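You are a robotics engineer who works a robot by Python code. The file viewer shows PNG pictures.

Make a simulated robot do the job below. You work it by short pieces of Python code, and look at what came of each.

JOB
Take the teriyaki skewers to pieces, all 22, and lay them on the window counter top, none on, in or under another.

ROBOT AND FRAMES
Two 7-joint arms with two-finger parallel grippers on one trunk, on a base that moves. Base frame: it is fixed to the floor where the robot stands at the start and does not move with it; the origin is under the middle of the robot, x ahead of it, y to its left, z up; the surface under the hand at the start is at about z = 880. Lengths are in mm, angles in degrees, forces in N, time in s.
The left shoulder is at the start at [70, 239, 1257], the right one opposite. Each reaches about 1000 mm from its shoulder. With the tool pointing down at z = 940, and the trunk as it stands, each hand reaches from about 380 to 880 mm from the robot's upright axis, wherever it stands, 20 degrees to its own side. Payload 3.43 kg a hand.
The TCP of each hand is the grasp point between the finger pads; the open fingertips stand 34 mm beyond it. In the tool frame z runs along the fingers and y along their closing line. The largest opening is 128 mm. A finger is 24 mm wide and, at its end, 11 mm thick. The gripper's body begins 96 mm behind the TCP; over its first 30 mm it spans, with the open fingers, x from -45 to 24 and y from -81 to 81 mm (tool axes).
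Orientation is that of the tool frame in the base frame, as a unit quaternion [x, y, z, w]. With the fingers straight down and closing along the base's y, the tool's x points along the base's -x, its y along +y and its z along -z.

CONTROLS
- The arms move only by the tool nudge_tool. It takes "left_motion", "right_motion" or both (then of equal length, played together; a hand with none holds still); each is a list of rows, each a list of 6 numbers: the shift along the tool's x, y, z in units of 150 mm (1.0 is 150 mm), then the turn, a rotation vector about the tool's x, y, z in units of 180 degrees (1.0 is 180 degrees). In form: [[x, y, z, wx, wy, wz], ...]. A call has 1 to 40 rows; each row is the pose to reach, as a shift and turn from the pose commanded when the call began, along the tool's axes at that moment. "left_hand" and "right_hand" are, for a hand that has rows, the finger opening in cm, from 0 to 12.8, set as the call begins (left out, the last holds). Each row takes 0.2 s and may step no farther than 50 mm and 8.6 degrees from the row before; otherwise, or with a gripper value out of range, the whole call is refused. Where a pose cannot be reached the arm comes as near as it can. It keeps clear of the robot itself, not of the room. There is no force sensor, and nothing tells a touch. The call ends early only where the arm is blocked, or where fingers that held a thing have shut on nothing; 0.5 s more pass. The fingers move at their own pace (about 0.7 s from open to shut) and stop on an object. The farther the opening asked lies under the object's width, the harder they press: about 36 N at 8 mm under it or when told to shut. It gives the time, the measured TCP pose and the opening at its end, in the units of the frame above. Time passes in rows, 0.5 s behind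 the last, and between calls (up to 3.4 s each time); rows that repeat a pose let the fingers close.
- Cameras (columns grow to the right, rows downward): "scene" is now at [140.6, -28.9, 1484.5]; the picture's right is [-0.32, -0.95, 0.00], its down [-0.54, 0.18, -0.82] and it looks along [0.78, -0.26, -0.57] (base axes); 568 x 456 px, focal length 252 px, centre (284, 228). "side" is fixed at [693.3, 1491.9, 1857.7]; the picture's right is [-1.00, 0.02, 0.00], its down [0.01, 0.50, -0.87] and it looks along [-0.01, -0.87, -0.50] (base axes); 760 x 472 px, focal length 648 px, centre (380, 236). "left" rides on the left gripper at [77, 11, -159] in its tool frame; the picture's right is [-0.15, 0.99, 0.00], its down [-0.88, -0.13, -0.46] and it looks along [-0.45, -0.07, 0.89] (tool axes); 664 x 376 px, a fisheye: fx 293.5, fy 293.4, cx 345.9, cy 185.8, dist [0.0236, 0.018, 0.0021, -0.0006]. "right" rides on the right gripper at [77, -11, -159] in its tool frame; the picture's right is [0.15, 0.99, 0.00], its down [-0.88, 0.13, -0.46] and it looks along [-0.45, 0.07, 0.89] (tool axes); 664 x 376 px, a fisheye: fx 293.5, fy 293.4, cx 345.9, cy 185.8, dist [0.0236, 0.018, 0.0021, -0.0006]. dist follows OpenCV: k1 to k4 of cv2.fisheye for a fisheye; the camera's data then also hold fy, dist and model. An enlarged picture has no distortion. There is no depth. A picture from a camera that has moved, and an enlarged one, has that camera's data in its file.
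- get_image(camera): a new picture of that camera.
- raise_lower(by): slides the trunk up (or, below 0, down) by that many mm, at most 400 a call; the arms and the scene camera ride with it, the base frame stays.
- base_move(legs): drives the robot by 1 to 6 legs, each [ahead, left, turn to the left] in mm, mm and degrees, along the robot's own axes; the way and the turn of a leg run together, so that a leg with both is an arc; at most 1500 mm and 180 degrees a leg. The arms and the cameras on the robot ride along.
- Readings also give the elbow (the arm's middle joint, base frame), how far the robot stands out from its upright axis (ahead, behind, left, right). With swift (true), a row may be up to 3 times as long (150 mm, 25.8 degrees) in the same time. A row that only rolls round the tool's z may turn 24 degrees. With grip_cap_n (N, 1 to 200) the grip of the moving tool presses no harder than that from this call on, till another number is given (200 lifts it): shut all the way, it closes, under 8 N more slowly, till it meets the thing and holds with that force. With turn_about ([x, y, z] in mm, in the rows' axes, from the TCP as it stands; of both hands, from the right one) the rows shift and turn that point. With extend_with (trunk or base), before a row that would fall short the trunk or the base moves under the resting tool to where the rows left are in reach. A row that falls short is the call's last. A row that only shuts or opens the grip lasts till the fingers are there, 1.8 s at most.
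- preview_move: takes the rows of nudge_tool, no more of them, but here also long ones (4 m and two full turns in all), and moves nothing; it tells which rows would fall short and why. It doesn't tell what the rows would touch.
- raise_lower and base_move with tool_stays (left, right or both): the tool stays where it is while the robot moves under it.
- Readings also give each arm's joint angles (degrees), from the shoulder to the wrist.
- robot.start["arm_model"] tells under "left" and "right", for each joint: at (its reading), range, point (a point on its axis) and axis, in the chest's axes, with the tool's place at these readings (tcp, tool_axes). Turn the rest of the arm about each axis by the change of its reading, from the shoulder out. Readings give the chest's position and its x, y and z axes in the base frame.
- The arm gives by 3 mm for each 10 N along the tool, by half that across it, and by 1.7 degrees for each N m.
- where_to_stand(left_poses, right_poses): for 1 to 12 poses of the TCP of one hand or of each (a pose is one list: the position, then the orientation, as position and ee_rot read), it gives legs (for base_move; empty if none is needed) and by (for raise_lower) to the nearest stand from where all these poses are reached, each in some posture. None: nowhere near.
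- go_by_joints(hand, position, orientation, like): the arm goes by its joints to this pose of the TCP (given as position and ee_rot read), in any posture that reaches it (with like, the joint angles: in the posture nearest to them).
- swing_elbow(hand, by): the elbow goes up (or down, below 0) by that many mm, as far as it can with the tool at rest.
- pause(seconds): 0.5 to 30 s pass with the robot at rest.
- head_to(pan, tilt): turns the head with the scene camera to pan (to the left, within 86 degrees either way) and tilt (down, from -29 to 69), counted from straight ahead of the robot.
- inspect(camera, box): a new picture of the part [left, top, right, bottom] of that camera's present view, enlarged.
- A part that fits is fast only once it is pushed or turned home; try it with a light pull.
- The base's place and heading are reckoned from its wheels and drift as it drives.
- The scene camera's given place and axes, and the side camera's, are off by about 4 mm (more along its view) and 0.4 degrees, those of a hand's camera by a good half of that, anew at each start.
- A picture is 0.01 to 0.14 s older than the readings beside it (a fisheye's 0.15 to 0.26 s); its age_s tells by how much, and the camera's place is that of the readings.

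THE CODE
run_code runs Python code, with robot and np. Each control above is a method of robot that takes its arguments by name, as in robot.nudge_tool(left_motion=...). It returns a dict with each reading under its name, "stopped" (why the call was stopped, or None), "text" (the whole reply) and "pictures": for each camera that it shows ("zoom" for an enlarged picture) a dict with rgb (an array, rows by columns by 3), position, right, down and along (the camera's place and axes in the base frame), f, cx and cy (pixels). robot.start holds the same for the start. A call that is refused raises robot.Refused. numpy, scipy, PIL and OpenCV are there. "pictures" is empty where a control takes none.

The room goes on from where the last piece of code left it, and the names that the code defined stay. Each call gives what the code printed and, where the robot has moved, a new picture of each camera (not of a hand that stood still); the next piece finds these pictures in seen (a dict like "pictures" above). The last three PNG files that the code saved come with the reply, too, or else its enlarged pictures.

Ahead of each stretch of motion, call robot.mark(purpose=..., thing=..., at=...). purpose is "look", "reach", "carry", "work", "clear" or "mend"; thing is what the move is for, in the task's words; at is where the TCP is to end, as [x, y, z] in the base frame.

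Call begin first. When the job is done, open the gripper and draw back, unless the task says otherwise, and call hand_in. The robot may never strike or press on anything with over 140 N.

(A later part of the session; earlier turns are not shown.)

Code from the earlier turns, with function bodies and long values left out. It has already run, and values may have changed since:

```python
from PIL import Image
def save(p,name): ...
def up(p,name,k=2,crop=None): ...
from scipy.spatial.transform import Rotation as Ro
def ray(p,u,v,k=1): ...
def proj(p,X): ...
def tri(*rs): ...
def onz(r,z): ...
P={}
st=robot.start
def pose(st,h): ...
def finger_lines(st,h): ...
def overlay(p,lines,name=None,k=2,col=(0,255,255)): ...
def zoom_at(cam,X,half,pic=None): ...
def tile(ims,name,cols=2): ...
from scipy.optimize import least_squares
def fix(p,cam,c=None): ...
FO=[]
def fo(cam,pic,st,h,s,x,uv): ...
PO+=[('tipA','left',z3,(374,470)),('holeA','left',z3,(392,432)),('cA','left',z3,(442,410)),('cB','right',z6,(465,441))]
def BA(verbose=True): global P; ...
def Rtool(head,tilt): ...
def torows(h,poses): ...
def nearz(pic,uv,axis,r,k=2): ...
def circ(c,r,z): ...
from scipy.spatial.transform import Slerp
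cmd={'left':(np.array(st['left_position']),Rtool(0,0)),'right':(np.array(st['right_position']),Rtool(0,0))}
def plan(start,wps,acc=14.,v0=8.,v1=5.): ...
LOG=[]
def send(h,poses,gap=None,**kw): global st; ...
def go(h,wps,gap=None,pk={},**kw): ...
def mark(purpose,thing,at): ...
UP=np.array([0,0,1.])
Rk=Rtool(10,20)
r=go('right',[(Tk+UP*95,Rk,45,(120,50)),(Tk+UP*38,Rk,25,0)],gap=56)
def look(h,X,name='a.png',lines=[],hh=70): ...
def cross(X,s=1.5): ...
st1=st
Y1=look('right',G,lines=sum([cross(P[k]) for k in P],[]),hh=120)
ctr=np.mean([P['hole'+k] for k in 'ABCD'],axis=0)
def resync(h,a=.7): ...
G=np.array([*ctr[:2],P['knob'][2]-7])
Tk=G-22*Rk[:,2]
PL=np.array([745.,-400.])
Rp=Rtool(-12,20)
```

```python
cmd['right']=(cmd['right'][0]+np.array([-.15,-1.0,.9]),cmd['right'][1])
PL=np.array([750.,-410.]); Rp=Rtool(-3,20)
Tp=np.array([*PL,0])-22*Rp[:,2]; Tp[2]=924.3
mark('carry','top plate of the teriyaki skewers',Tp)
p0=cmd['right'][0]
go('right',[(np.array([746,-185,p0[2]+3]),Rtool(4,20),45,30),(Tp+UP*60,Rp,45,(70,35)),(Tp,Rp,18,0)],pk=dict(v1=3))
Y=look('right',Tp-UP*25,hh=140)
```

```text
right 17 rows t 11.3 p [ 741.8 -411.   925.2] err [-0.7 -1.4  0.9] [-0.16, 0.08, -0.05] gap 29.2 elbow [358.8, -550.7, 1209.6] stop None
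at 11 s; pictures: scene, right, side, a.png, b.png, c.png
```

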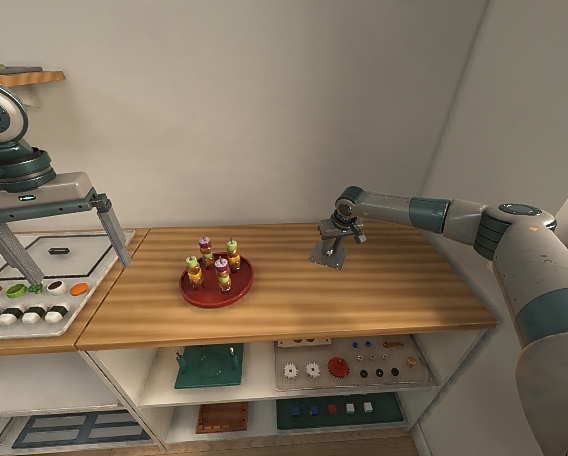

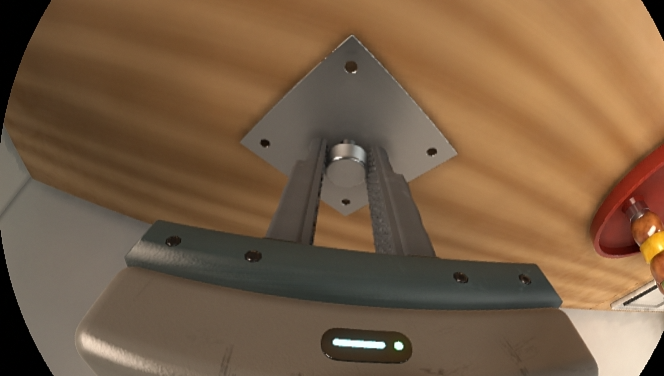

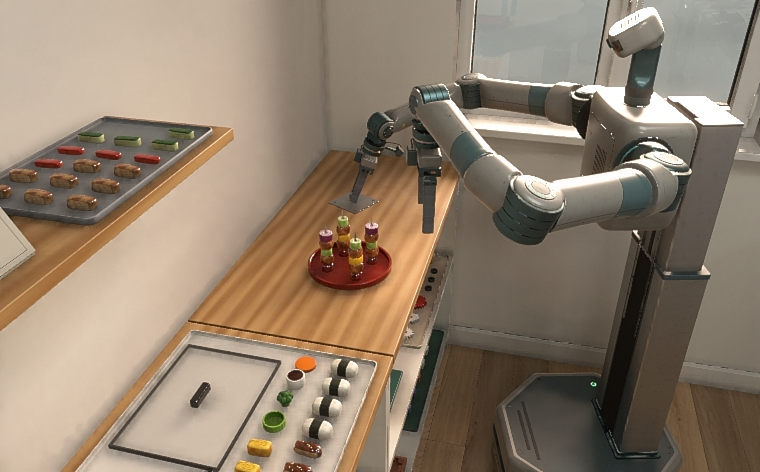

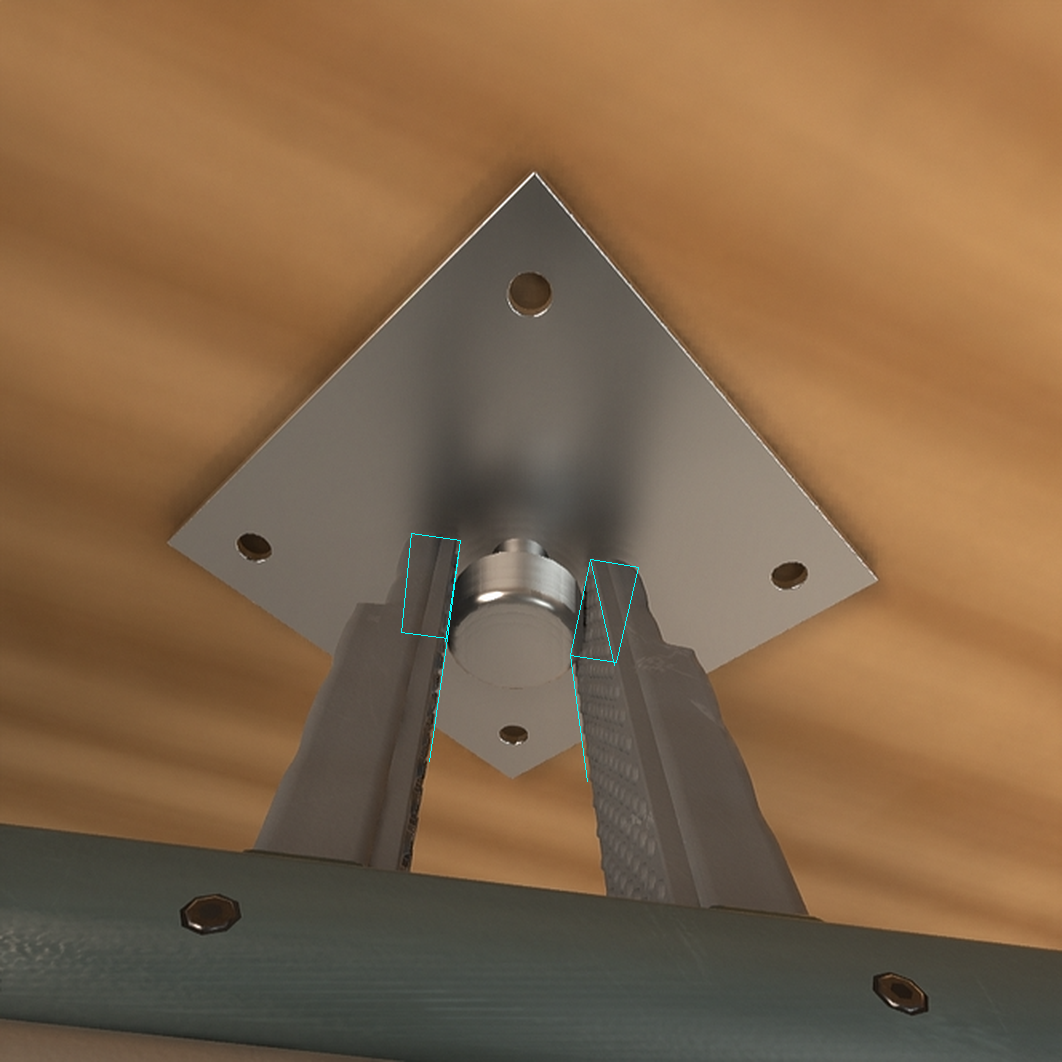

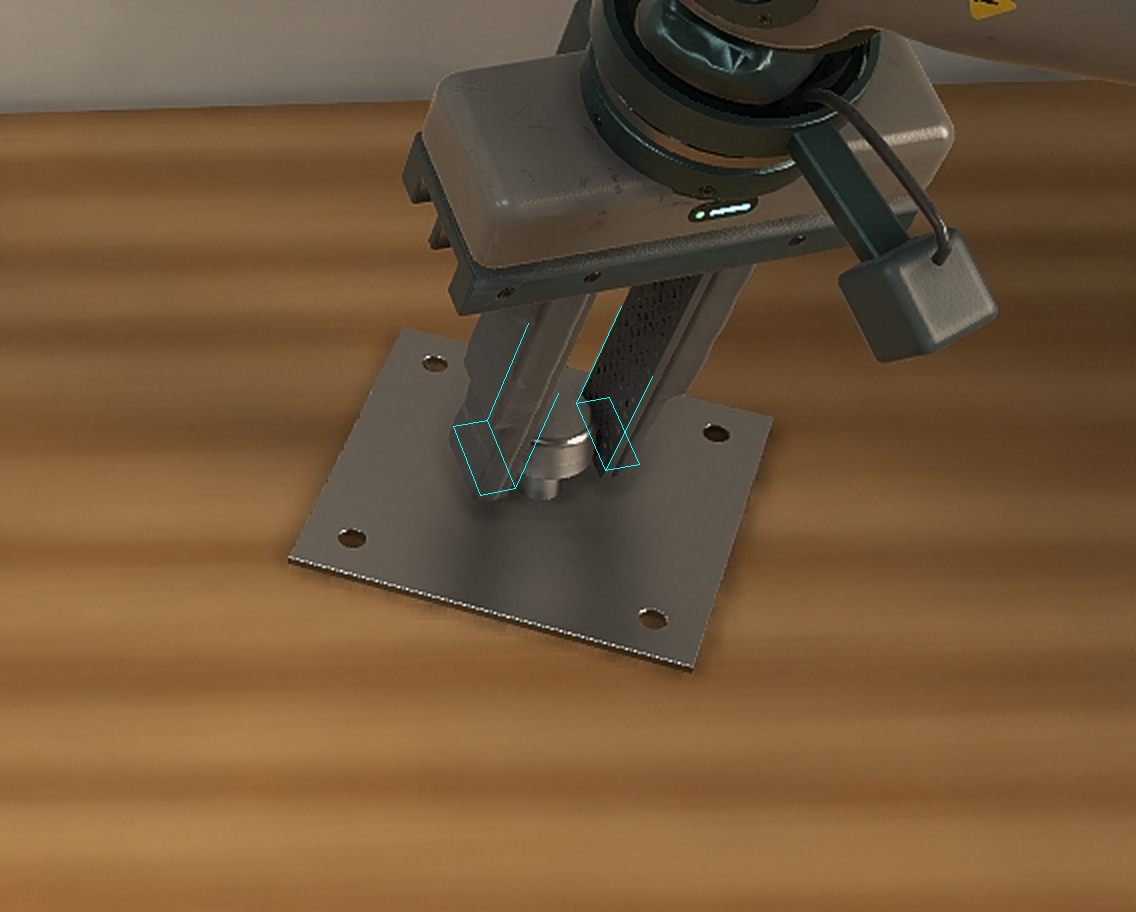

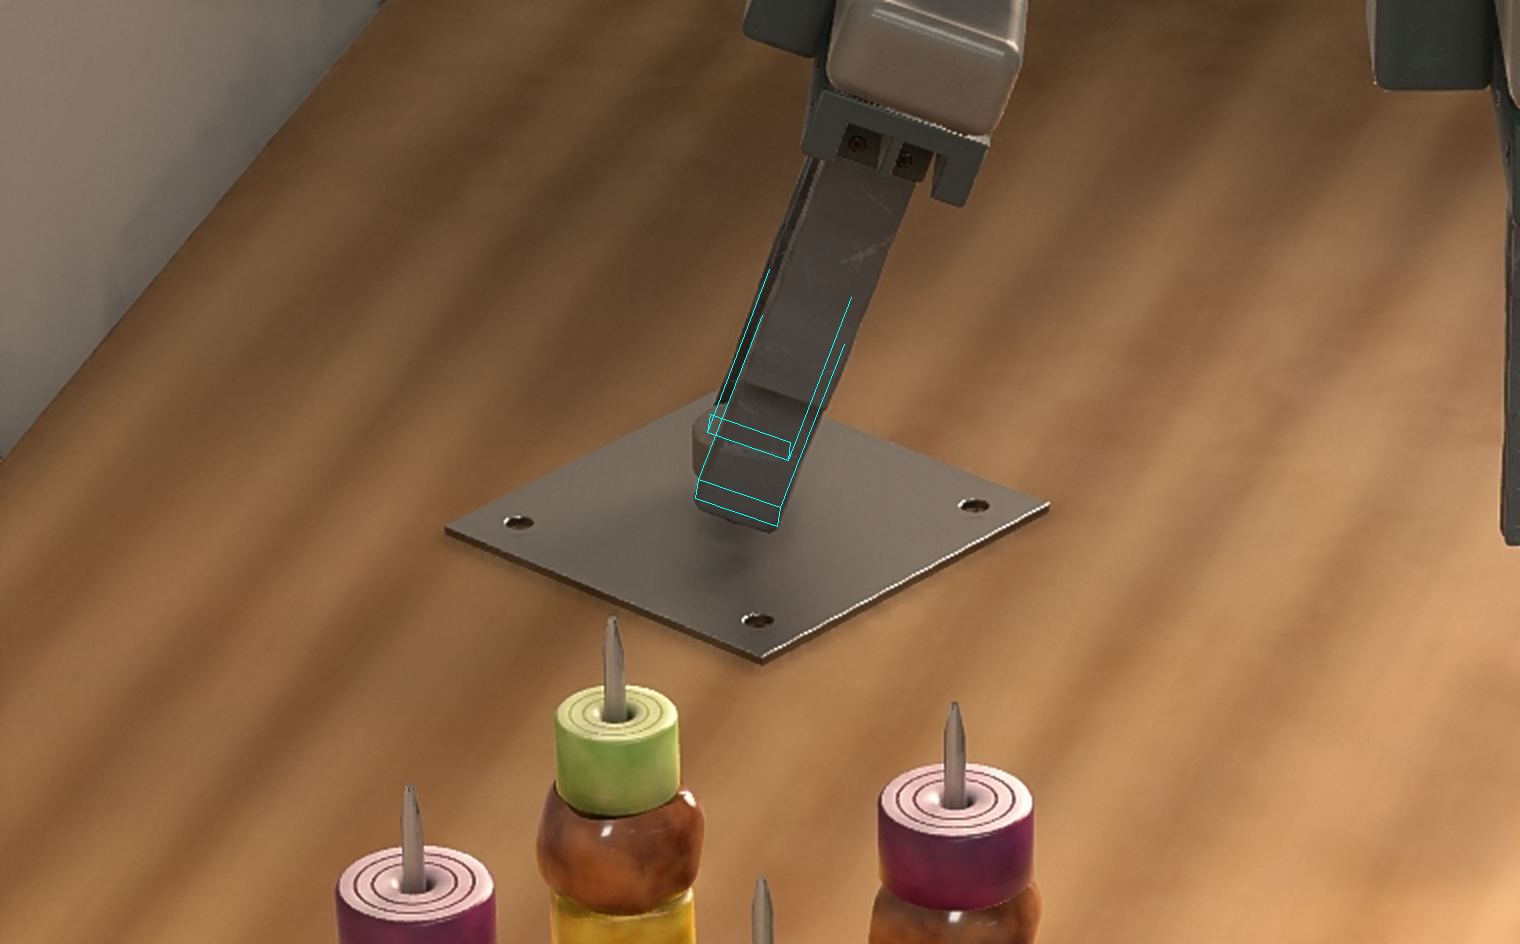

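```python
O=np.array([647.,351.]);U=np.array([.26,.966]);V=np.array([.966,-.26]);TZ=879.
def cuv(u,v): return O+U*u+V*v
SK={k:P['hole'+k][:2].copy() for k in 'ABCD'}
BOT=[904.3,932.3,952.3,980.3];TOP=BOT[1:]+[1000.3]
stack={'A':['chicken','pineapple','chicken','leek'],'C':['chicken','pineapple','chicken','leek'],'B':['chicken','leek','chicken','onion'],'D':['chicken','leek','chicken','onion']}
spike={k:True for k in 'ABCD'}
laid=[('knob',PL,15,910.)]
def obstacles(skip=()):
    o=list(laid)
    for k in 'ABCD':
        if spike[k]: o.append(('spike'+k,SK[k],2.6,1025.))
        if stack[k]: o.append(('stack'+k,SK[k],19.5,TOP[len(stack[k])-1]))
        o.append(('sock'+k,SK[k],15,904.3))
    o.append(('tray',ctr[:2],116,898.))
    return [x for x in o if x[0] not in skip]
def boxpts(x,y,z,s=5):
    g=[np.linspace(a,b,max(2,int(abs(b-a)/s)+1)) for a,b in (x,y,z)]
    Q=np.array(np.meshgrid(*g)).reshape(3,-1).T
    m=np.zeros(len(Q),bool)
    for j,ab in enumerate((x,y,z)): m|=np.isclose(Q[:,j],ab[0])|np.isclose(Q[:,j],ab[1])
    return Q[m]
def hand_pts(gap):
    g=gap/2;Q=[]
    for s in (-1,1):
        Q+=[boxpts((-12,12),(s*g,s*(g+11)),(4,34),4),boxpts((-12.5,12.5),(s*g,s*(g+20)),(-45,4)),boxpts((-13,13),(s*g,s*(g+25)),(-96,-45))]
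    Q+=[boxpts((-24,24),(-81,81),(-160,-96),6),boxpts((-45,-24),(-50,50),(-160,-118),8),boxpts((55,105),(-35,35),(-200,-150),10),boxpts((-45,45),(-45,45),(-280,-160),15)]
    return np.vstack(Q)
def clearance(h,poses,gap,skip=(),extra=None,start=None):
    Q=hand_pts(gap)
    if extra is not None: Q=np.vstack([Q,extra])
    best={};ps=[start or cmd[h]]+poses
    for (a,Ra),(b,Rb) in zip(ps[:-1],ps[1:]):
        for t in np.linspace(0,1,5)[1:]:
            W=(1-t)*(Q@Ra.T+a)+t*(Q@Rb.T+b)
            best['table']=min(best.get('table',1e9),W[:,2].min()-TZ)
            for n,c,r,zt in obstacles(skip):
                dr=np.linalg.norm(W[:,:2]-c,axis=1)-r;dz=W[:,2]-zt
                d=np.where((dr<0)&(dz<0),np.maximum(dr,dz),np.hypot(np.maximum(dr,0),np.maximum(dz,0))).min()
                best[n]=min(best.get(n,1e9),d)
    return sorted([(round(float(v),1),k) for k,v in best.items()])[:4]
def tcp_for(xy,zbot,R,lift=7.):
    return np.array([*xy,zbot+lift+6.])-(34-6/abs(R[2,2]))*R[:,2]
OPEN=54
def drift(h,a=.25):
    e=LOG[-1][1]; cmd[h]=(cmd[h][0]+a*e,cmd[h][1])
def release(h,thing,gap=OPEN):
    mark('clear',thing,cmd[h][0]); send(h,[cmd[h]],gap=gap)
def reach(h,k,R,above=0,low=True):
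    n=len(stack[k])-1; T=tcp_for(SK[k],BOT[n],R); p0,R0=cmd[h]
    w=[(np.array([*p0[:2],1092]),R0,45,(125,60))] if low else []
    w+=[(np.array([*T[:2],1098]),R,45,(55,28)),(T+UP*above,R,32,0)]
    ps=plan(cmd[h],w); c=clearance(h,ps,OPEN); print('clear',c); assert c[0][0]>3.0
    mark('reach',stack[k][n]+' piece of the teriyaki skewers',T); send(h,ps,gap=OPEN)
zb=zoom_at('right',np.array([*PL,885]),120)
release('right','top plate of the teriyaki skewers')
za=zoom_at('right',np.array([*PL,885]),120)
cmd['right']=(cmd['right'][0]+np.array([-.2,-.3,.2]),cmd['right'][1])
RB=Rtool(5,15)
reach('right','B',RB)
Y=look('right',np.array([*SK['B'],990]),lines=sum([cross(P['tip'+k]) for k in 'ABCD'],[]),hh=90)
tile([overlay(zb,[],k=1),overlay(za,[],k=1)],'b.png'); print([(z['cx'],z['cy'],z['f']) for z in (zb,za)])
```

```text
right 1 rows t 12.5 p [ 742.6 -408.5  922.7] err [ 0.1  1.1 -1.6] [-0.17, 0.19, 0.06] gap 54.1 elbow [358.1, -553.1, 1209.5] stop None
clear [(7.5, 'stackB'), (11.7, 'knob'), (13.1, 'table'), (24.2, 'spikeB')]
right 17 rows t 16.8 p [ 686.8  -32.8 1021.6] err [-0.3  2.3  1.5] [-0.07, -0.19, -0.04] gap 54.1 elbow [484.9, -346.8, 1260.8] stop None
[(319.1, 453.6, 695.1), (334.6, 450.3, 696.4)]
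at 17 s; pictures: scene, right, side, a.png, c.png, b.png
```

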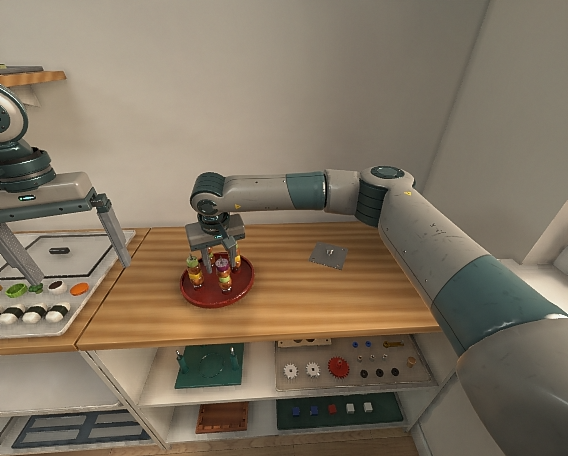

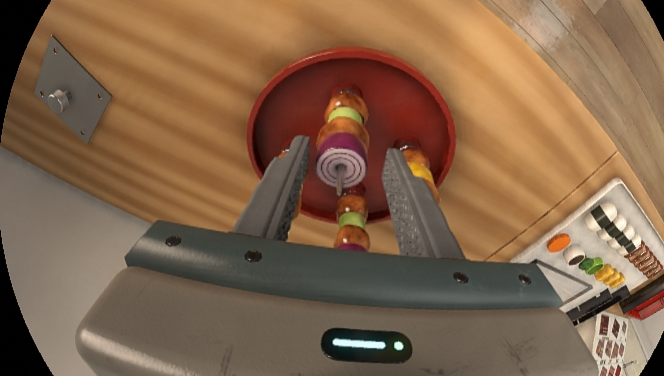

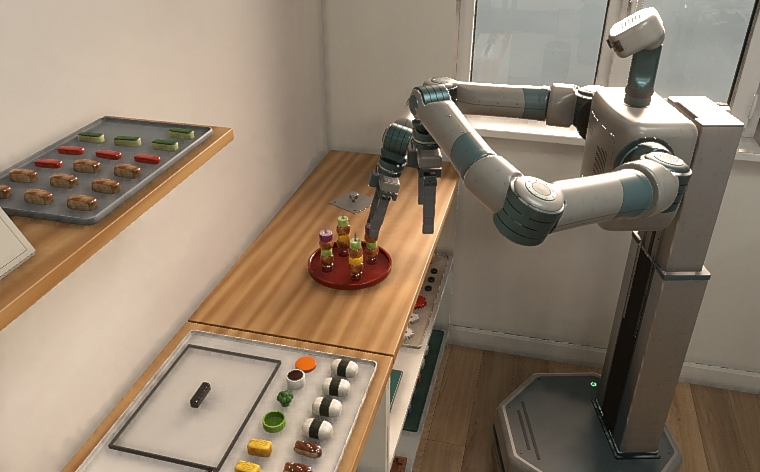

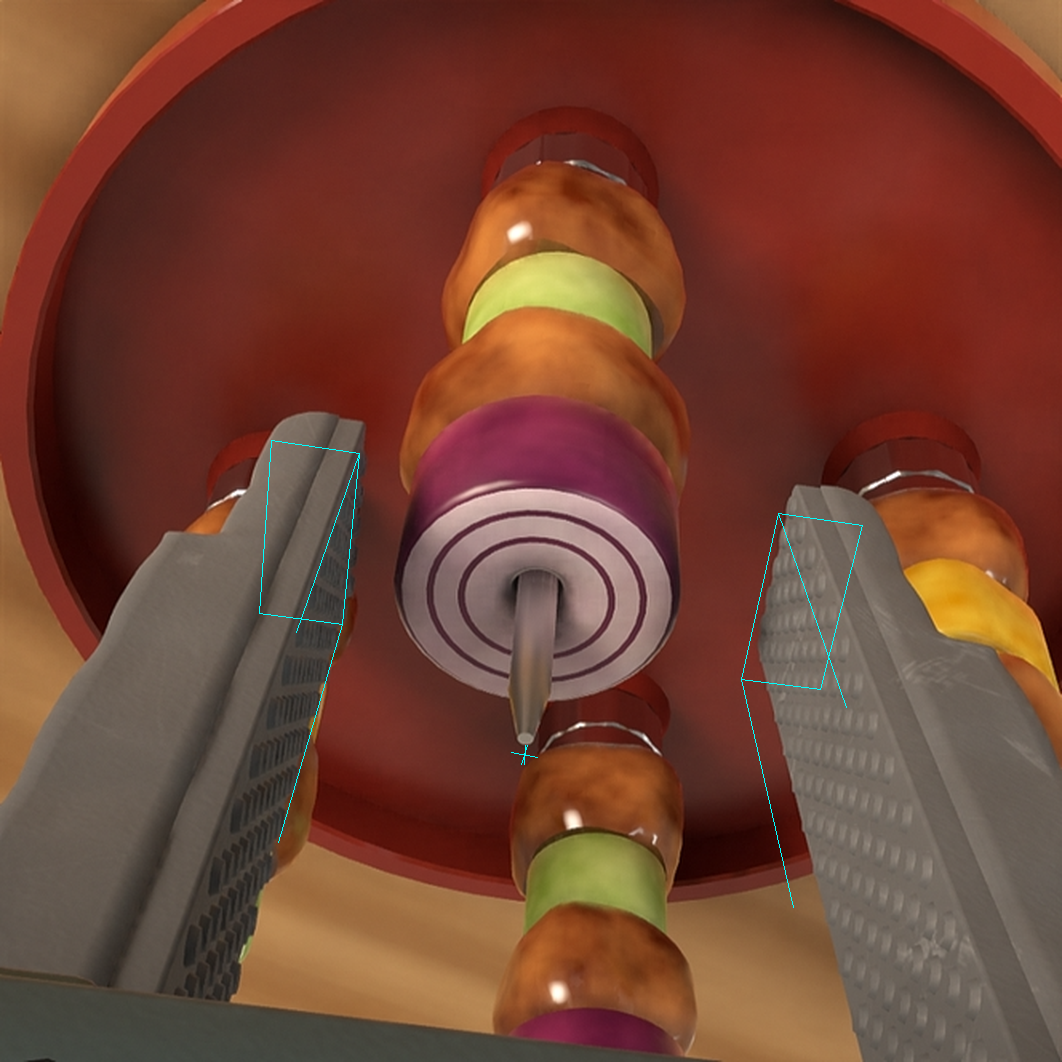

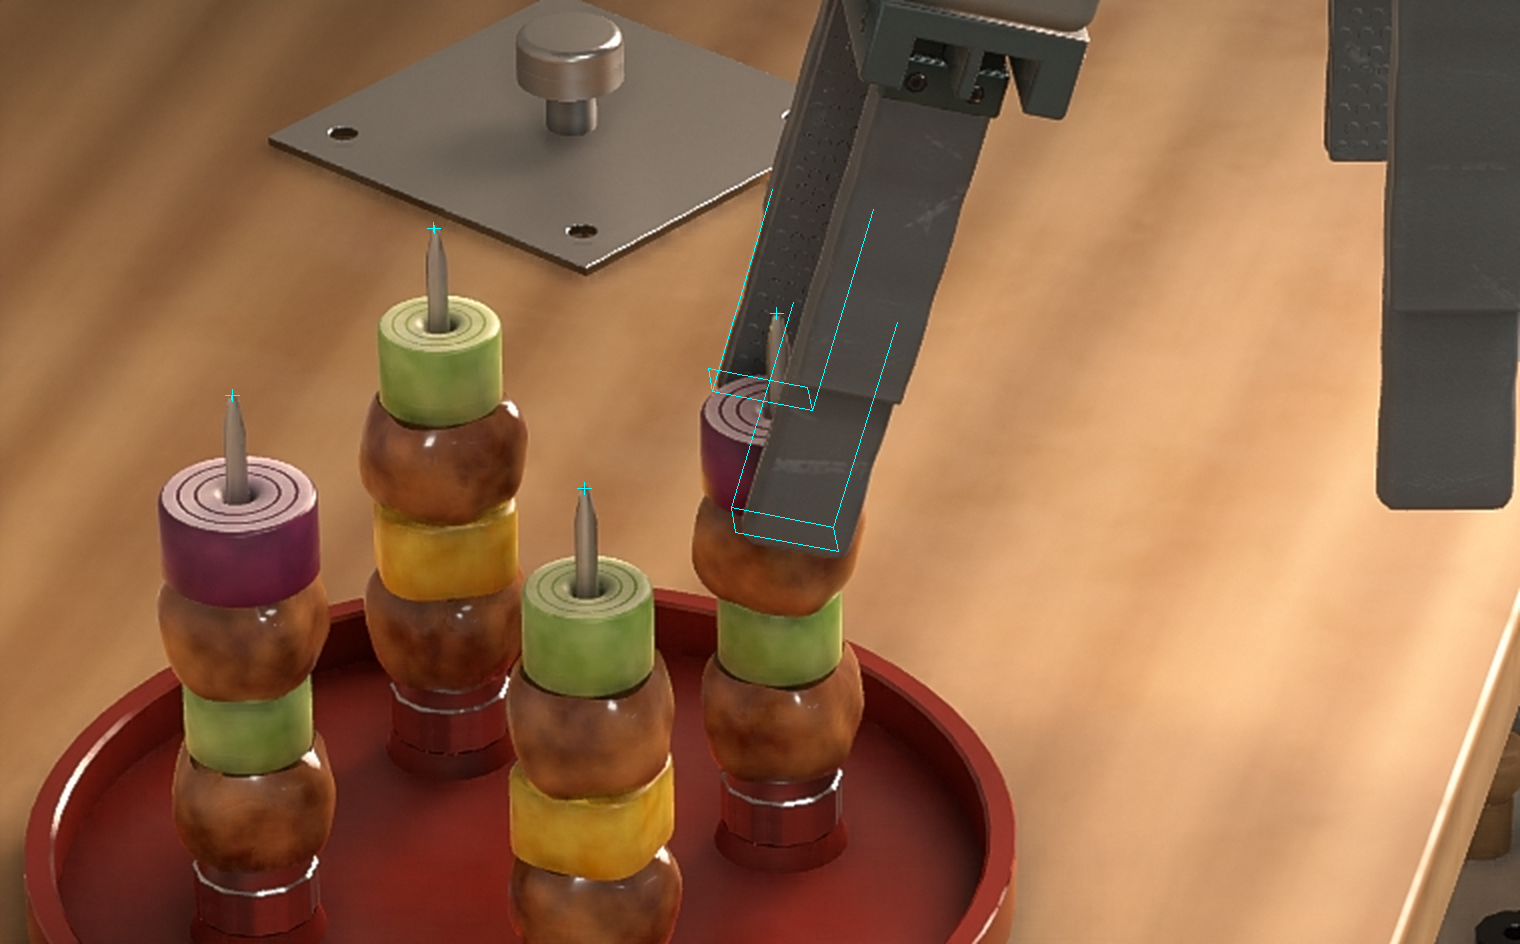

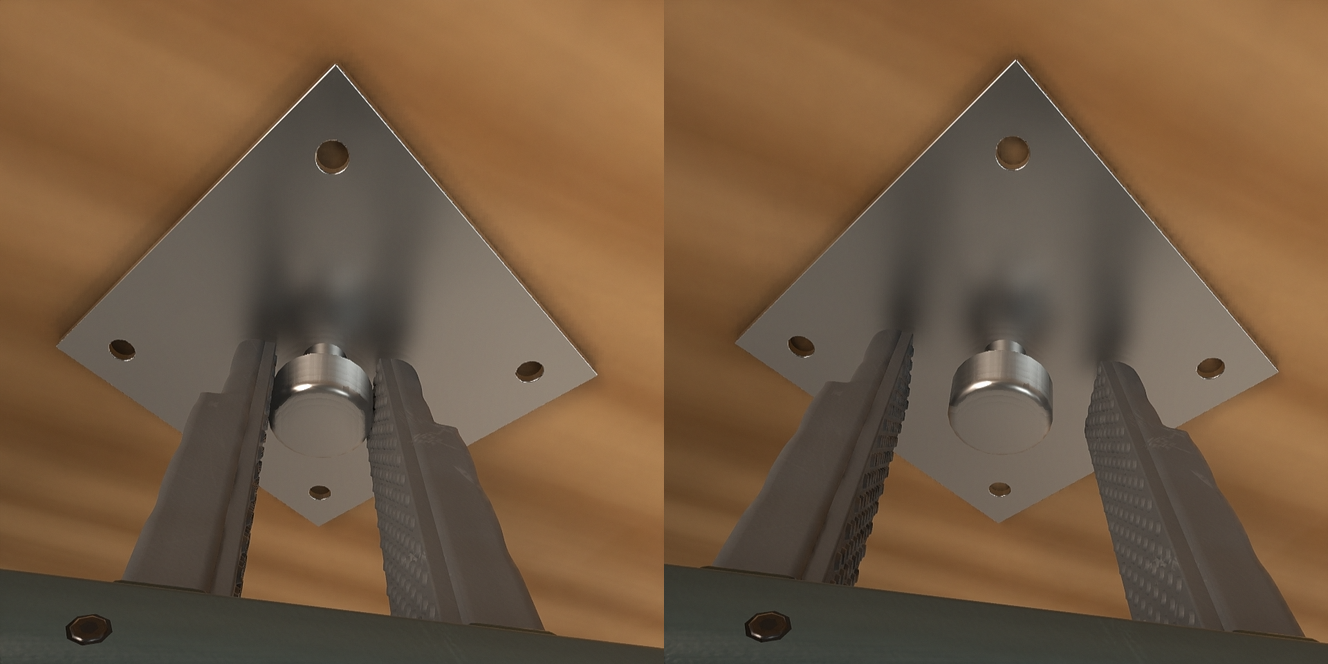

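```python
def toolcam(p,h,c=None):
    s=1 if h=='left' else -1
    a=np.array([-.4515,-.0668*s,.8898]);a/=np.linalg.norm(a); rt=np.array([-.146*s,.9893,0]);rt-=a*(a@rt);rt/=np.linalg.norm(rt)
    q=dict(p);q['position']=np.array([77,11.*s,-159]);q['right']=rt;q['along']=a;q['down']=np.cross(a,rt)
    return fix(q,h,tc[h] if c is None else c)
tc={'left':np.zeros(6),'right':np.zeros(6)}
st2=st
for s,x,uv in [(-1,12,(364,421)),(1,12,(795,486)),(1,-12,(759,648))]: fo('right',Y['right'],st2,'right',s,x,np.array(uv)/1.6)
def caltool(h):
    def res(x):
        r=list(x[:6]/np.array([2,2,3,.2,.2,.2]))+[x[6]/2]
        for cam,pic,uv,s_,hh,s,xx in FO:
            if cam==h: r+=list((proj(toolcam(pic,h,x[:6]),[xx,s*(s_[h+'_finger_gap']+x[6])/2,34])-uv)*205/pic['f']/.25)
        return np.array(r)
    s=least_squares(res,np.zeros(7));tc[h]=s.x[:6];print(h,s.x.round(2).tolist(),(s.fun[7:]*.25).round(1))
caltool('left');caltool('right')
def handview(h,k,zs=None,name='a.png',box=(262,85,432,255),r=18):
    z=robot.inspect(camera=h,box=list(box))['pictures']['zoom']; q=toolcam(z,h); p,R=cmd[h]
    n=len(stack[k])-1
    L=[circ(SK[k],r,TOP[n] if zs is None else zs)]+cross(np.array([*SK[k],1025.]))
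    L=[[R.T@(X-p) for X in l] for l in L]
    return q,overlay(q,L,name,k=1.6)
def handpt(h,q,uv,z,k=1.6):
    p,R=cmd[h];o,d=ray(q,*uv,k); return onz((p+R@o,R@d),z)
q,_=handview('right','B')
print(handpt('right',toolcam(Y['right'],'right'),(526,739),1025)[:2]-SK['B'],handpt('right',toolcam(Y['right'],'right'),(537,594),1000.3)[:2]-SK['B'])
print(robot.get_image(camera='right')['text'])
```

```text
left [-0.41, 0.34, 0.89, -0.05, -0.02, -0.05, 3.45] [ 0.  -0.2  0.   0.2 -0.  -0.1 -0.1  0.1]
right [-1.07, 0.82, -3.19, -0.02, -0.04, -0.16, 1.64] [-0.   0.  -0.1  0.1  0.   0.   0.   0.2 -0.1 -0.1  0.1 -0.1  0.1 -0.6  0.2  0.3 -0.  -0.1 -0.2  0.3]
[ 2.6 -3.1] [ 1.2 -3.5]
taken
at 17 s; pictures: a.png
```

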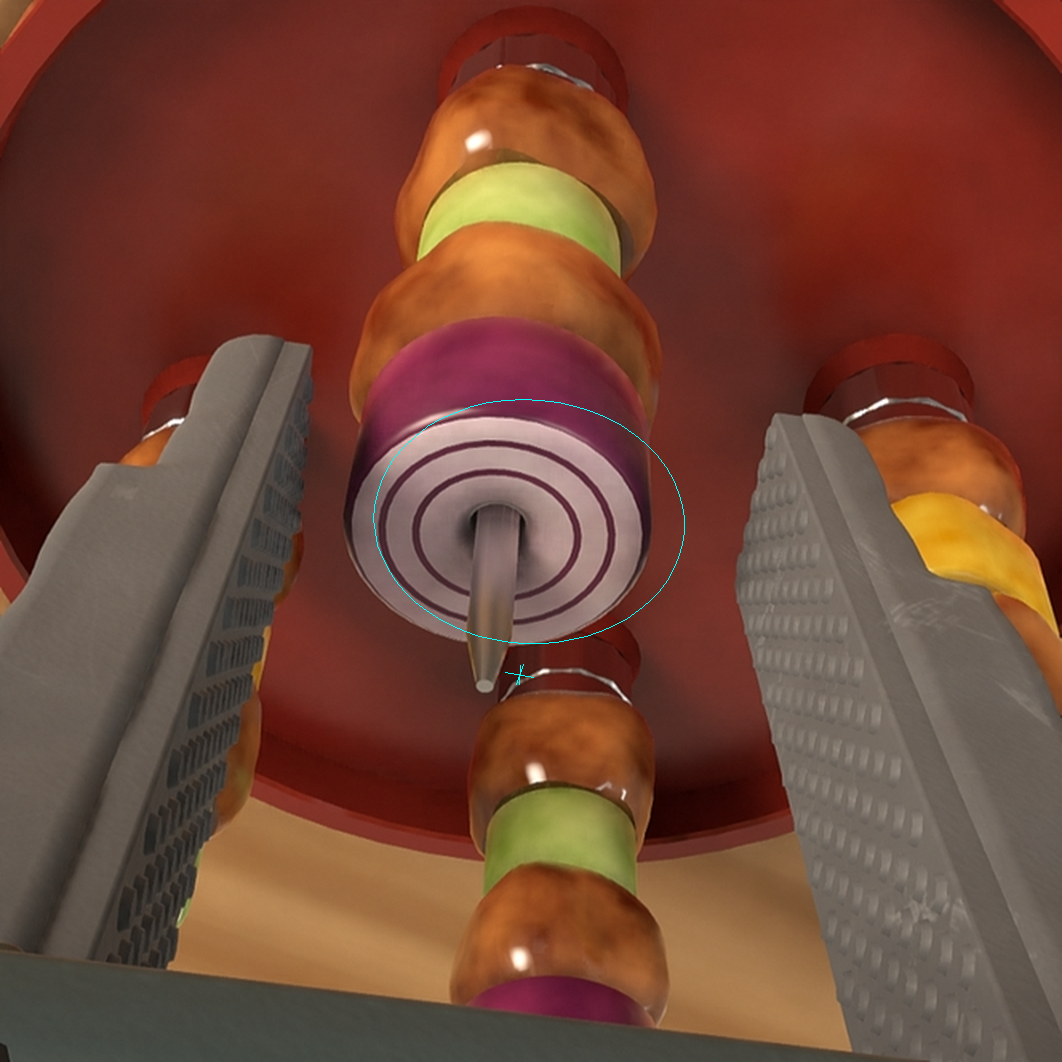

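```python
def shiftcmd(h,d): cmd[h]=(cmd[h][0]+np.array(d,float),cmd[h][1])
T=cmd['right'][0].copy(); shiftcmd('right',[-1.5,3.3,0])
send('right',[(T,RB)],gap=46)
def grip(h,lo=24,hi=42,cap=15):
    r=send(h,[cmd[h]],gap=0,grip_cap_n=cap); g=r[h+'_finger_gap']; assert lo<g<hi,g
    return g
grip('right')
def carry(h,k,xy,Rq=None,dz=0.2):
    p0,R=cmd[h]; Rq=R if Rq is None else Rq
    n=len(stack[k])-1; name=stack[k][n]
    off=R.T@(np.array([*SK[k],BOT[n]])-p0)
    T=np.array([*xy,TZ+dz])-Rq@off
    zc=p0[2]+1025-BOT[n]  # TCP height at which the piece leaves the tip
    w=[(np.array([*p0[:2],zc+38]),R,26,(26,50)),(np.array([*T[:2],zc+22]),Rq,45,(55,90)),(T+UP*22,Rq,45,0),(T,Rq,16,0)]
    ps=plan(cmd[h],w,v0=6,v1=3)
    piece=np.array([R.T@(X-p0) for zz in (BOT[n],TOP[n]) for rr in (19,10) for X in circ(SK[k],rr,zz)])
    stack[k].pop()
    c=clearance(h,ps[2:],st[h+'_finger_gap'],skip=('spike'+k,'stack'+k,'sock'+k),extra=piece,start=ps[1]); c2=clearance(h,ps[-1:],OPEN,start=ps[-1]);print('clear',c,c2)
    if not all(v>4 for v,nn in c+c2 if nn!='table'): stack[k].append(name); raise RuntimeError('tight')
    mark('carry',name+' piece of the teriyaki skewers',T); send(h,ps)
    laid.append((name+k+str(n),np.array(xy),19.,TZ+TOP[n]-BOT[n]))
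    return name
slotsR=[cuv(u,v) for v in (330,278,226,174) for u in (-572,-497)]
carry('right','B',slotsR[0])
Y=look('right',np.array([*slotsR[0],890]),lines=sum([cross(P['tip'+k]) for k in 'ABCD'],[]),hh=90)
```

```text
right 1 rows t 17.6 p [ 687.1  -38.2 1020.8] err [-0.  -3.1  0.7] [-0.07, -0.08, -0.04] gap 46.9 elbow [482.6, -354.2, 1263.1] stop None
right 1 rows t 18.6 p [ 688.3  -37.5 1021. ] err [ 1.2 -2.4  0.9] [0.02, 0.17, 0.09] gap 35.1 elbow [487.0, -351.1, 1260.9] stop None
clear [(0.2, 'table'), (46.0, 'spikeC'), (50.8, 'stackA'), (56.0, 'stackC')] [(4.1, 'table'), (75.4, 'knob'), (113.6, 'stackC'), (114.4, 'tray')]
right 17 rows t 23.4 p [ 811.6 -288.9  920.2] err [ 1.7 -0.9  1.2] [-0.08, 0.05, -0.04] gap 35.0 elbow [442.5, -441.8, 1199.4] stop None
at 23 s; pictures: scene, right, side, a.png, b.png, c.png
```

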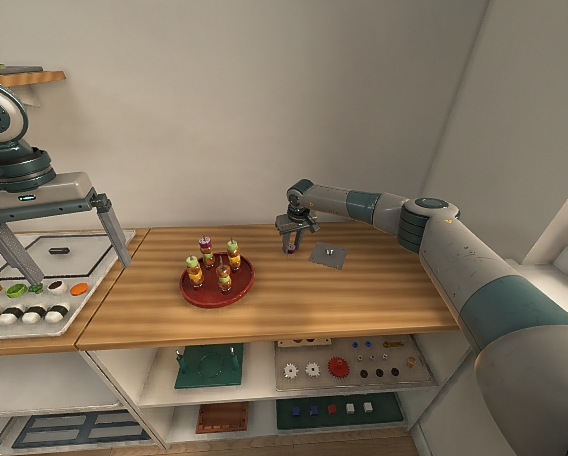

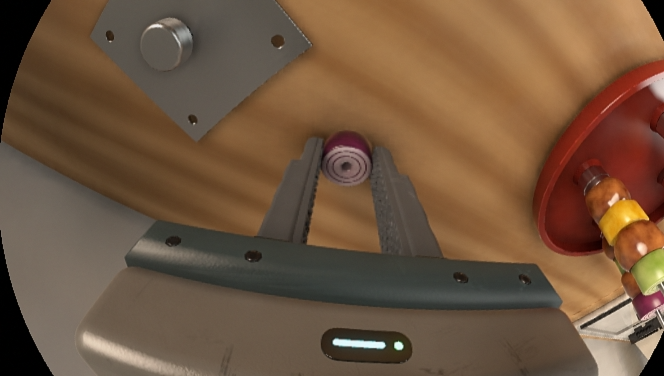

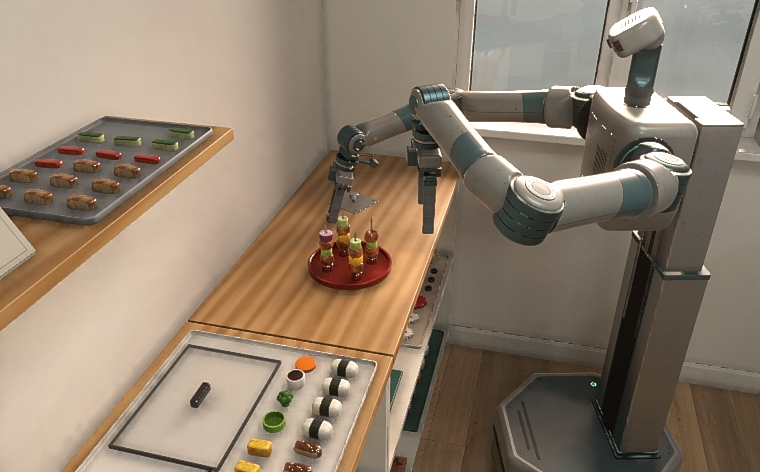

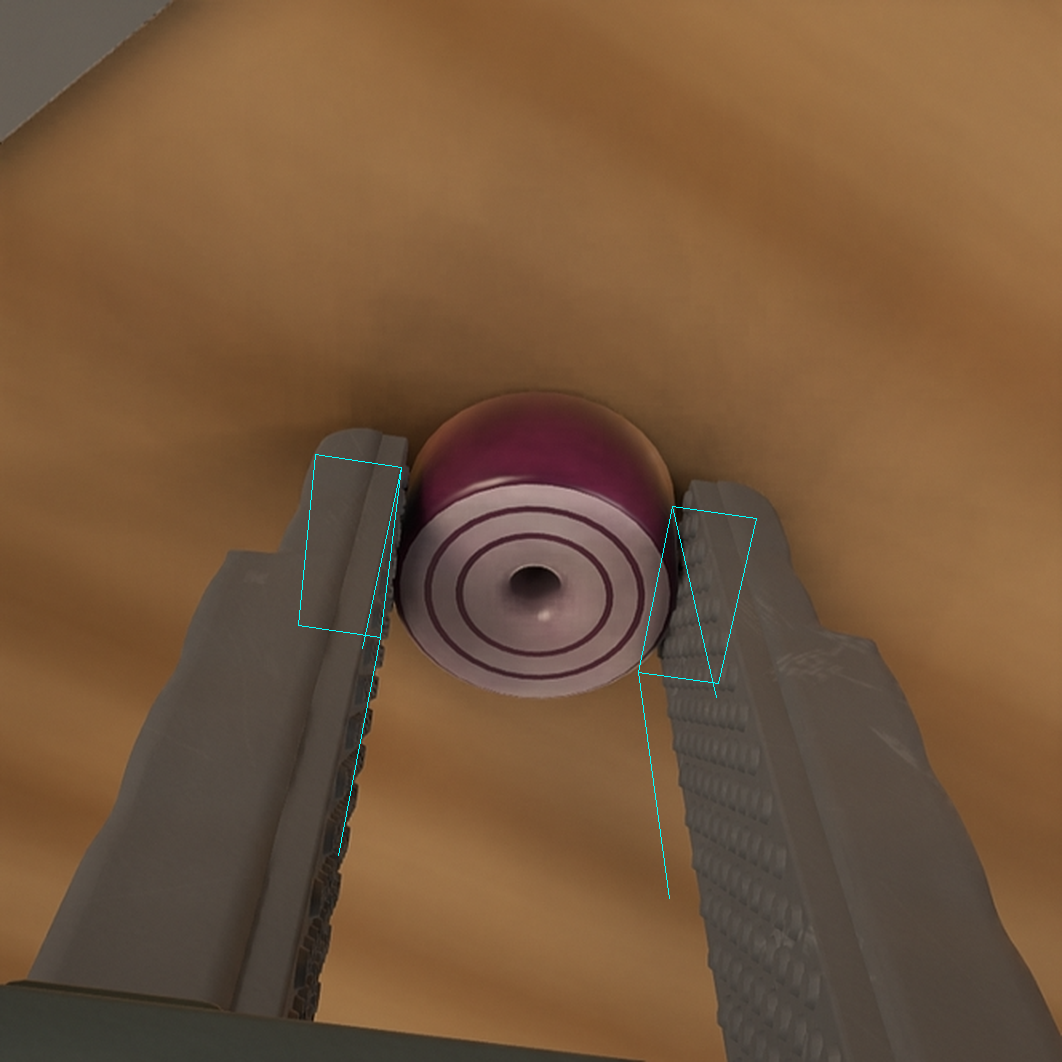

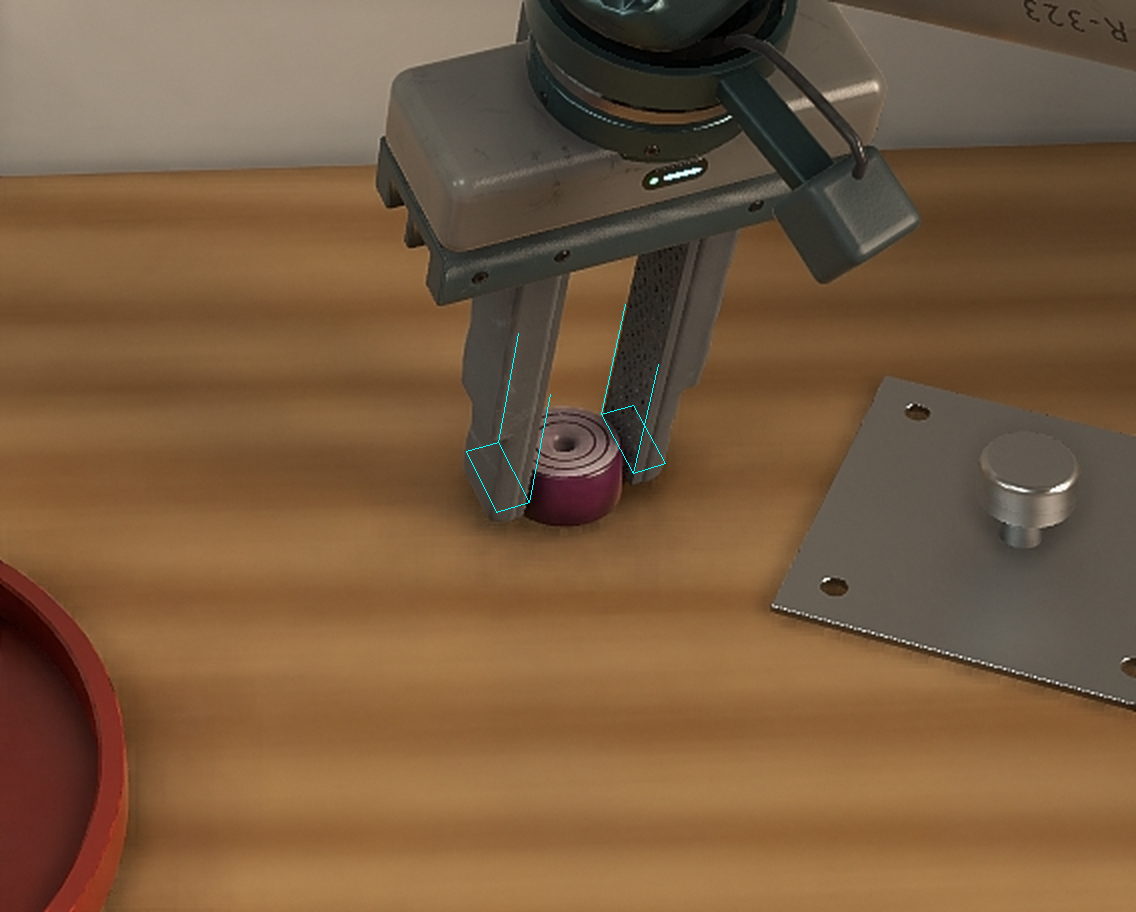

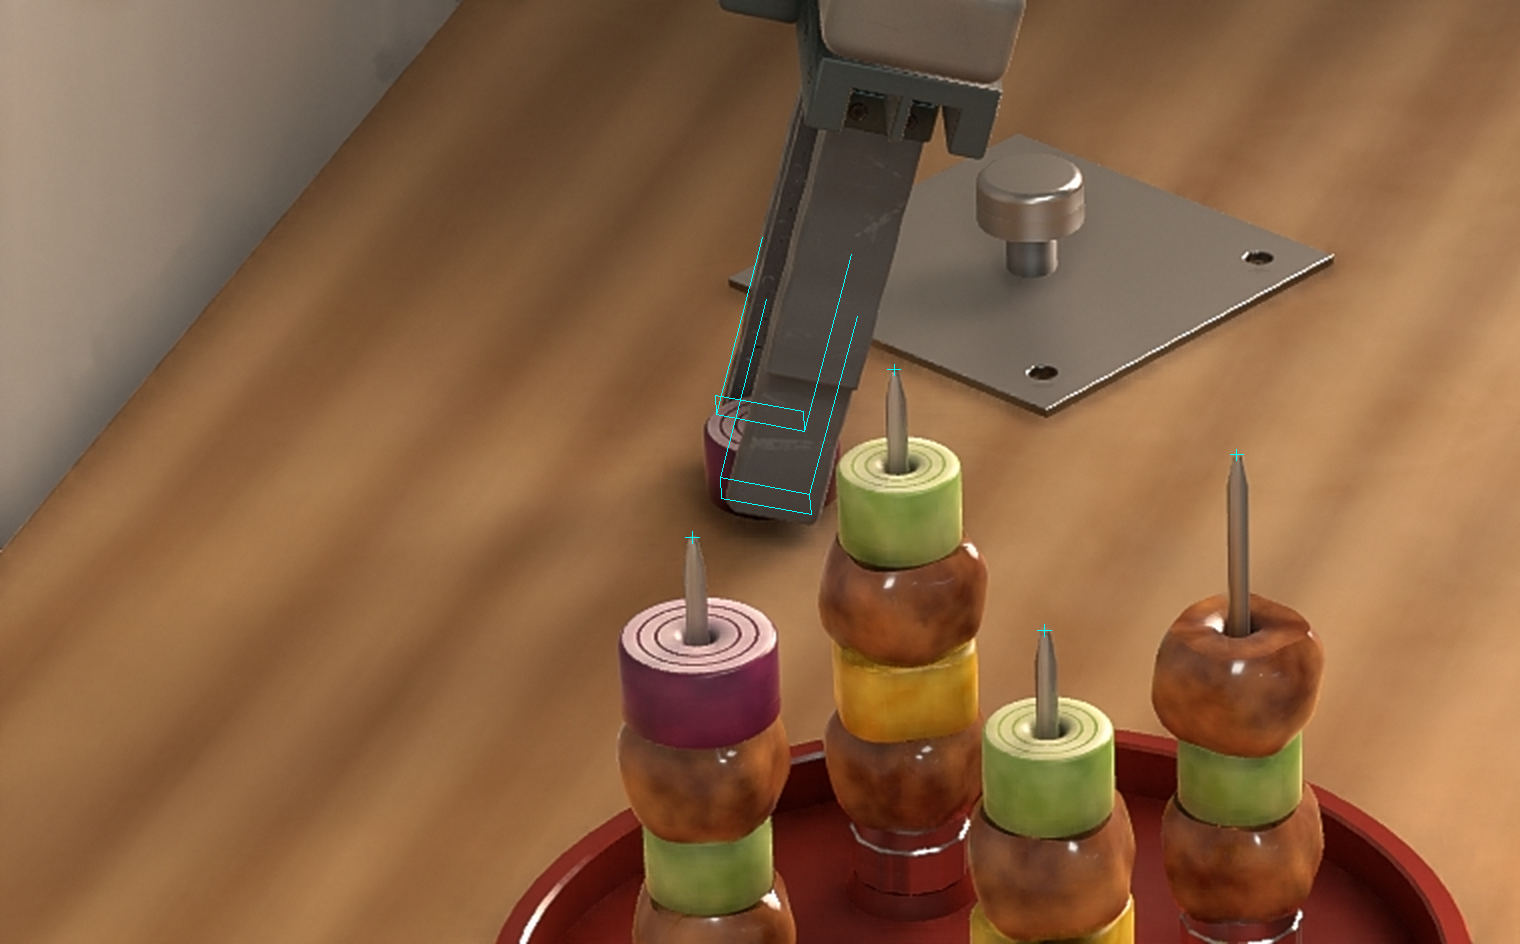

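```python
BOX=[262,85,432,255]
zb=robot.inspect(camera='right',box=BOX)['pictures']['zoom']
release('right','onion piece of the teriyaki skewers')
za=robot.inspect(camera='right',box=BOX)['pictures']['zoom']
reach('right','B',RB)
q,_=handview('right','B')
tile([overlay(zb,[],k=1),overlay(za,[],k=1)],'b.png')
def cmdst(h): return {h+'_position':cmd[h][0],h+'_ee_rot':Ro.from_matrix(cmd[h][1]).as_quat(),h+'_finger_gap':st[h+'_finger_gap']}
def views(h,X,name='c.png',half=42):
    L=finger_lines(cmdst(h),h)+sum([cross(P['tip'+k]) for k in 'ABCD'],[])
    zs={c:zoom_at(c,X,half) for c in ('scene','side')}
    a,b=[overlay(fix(zs[c],c),L,k=1.25) for c in ('scene','side')]
    T=Image.new('RGB',(a.width+b.width,b.height));T.paste(a,(0,0));T.paste(b,(a.width,0));T.save(name);return zs
_=views('right',np.array([*SK['B'],970]))
```

```text
right 1 rows t 24.0 p [ 810.4 -288.9  918.2] err [ 0.5 -0.9 -0.8] [-0.08, 0.05, -0.04] gap 54.0 elbow [442.5, -441.8, 1199.4] stop None
clear [(7.5, 'stackB'), (7.7, 'table'), (8.0, 'onionB3'), (24.1, 'spikeB')]
right 16 rows t 28.5 p [689.9 -40.9 992.1] err [ 2.8 -5.8 -0. ] [-0.08, 0.05, -0.04] gap 54.0 elbow [484.9, -352.7, 1245.5] stop None
clock: 28.5
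left_position: [573.6, 207.6, 1190.4]
left_ee_rot: [-0.001, 1.0, 0.0, -0.001]
left_finger_gap: 127.8
left_joint angles: [99.9, 39.6, -76.8, 104.1, -77.5, 106.8, -112.8]
left_elbow: [412.6, 488.8, 1323.5]
right_position: [689.9, -40.9, 992.1]
right_ee_rot: [-0.043, 0.991, 0.005, 0.13]
right_finger_gap: 54.0
right_joint angles: [88.2, 19.7, -92.8, 90.8, -105.8, 80.7, -112.3]
right_elbow: [484.9, -352.7, 1245.5]
right joints allow a turn about the tool's z of: [310.0, -60.0]
trunk travel left (down, up): [-737.0, 203.0]
robot x, y, heading: [-1.2, -1.0, 0.1]
stands out: [713.0, 299.0, 566.0, 421.0]
chest position: [5.9, 0.4, 1258.2]
chest axes: [[1.0, 0.0, -0.0047], [0.0, 1.0, -0.0006], [0.0047, 0.0006, 1.0]]
head pan, tilt: [-18.6, 34.5]
Traceback (most recent call last):
  File "code14", line 5, in <module>
    reach('right','B',RB)
    ~~~~~^^^^^^^^^^^^^^^^
  File "code11", line 53, in reach
    mark('reach',stack[k][n]+' piece of the teriyaki skewers',T); send(h,ps,gap=OPEN)
                                                                  ~~~~^^^^^^^^^^^^^^^
  File "code7", line 40, in send
    if r['stopped'] or np.linalg.norm(e)>5: print(r['text']); raise RuntimeError('stopped')
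                                                              ^^^^^^^^^^^^^^^^^^^^^^^^^^^^^
RuntimeError: stopped
at 29 s; pictures: scene, right, side, 082_zoom.png, 084_zoom.png
```

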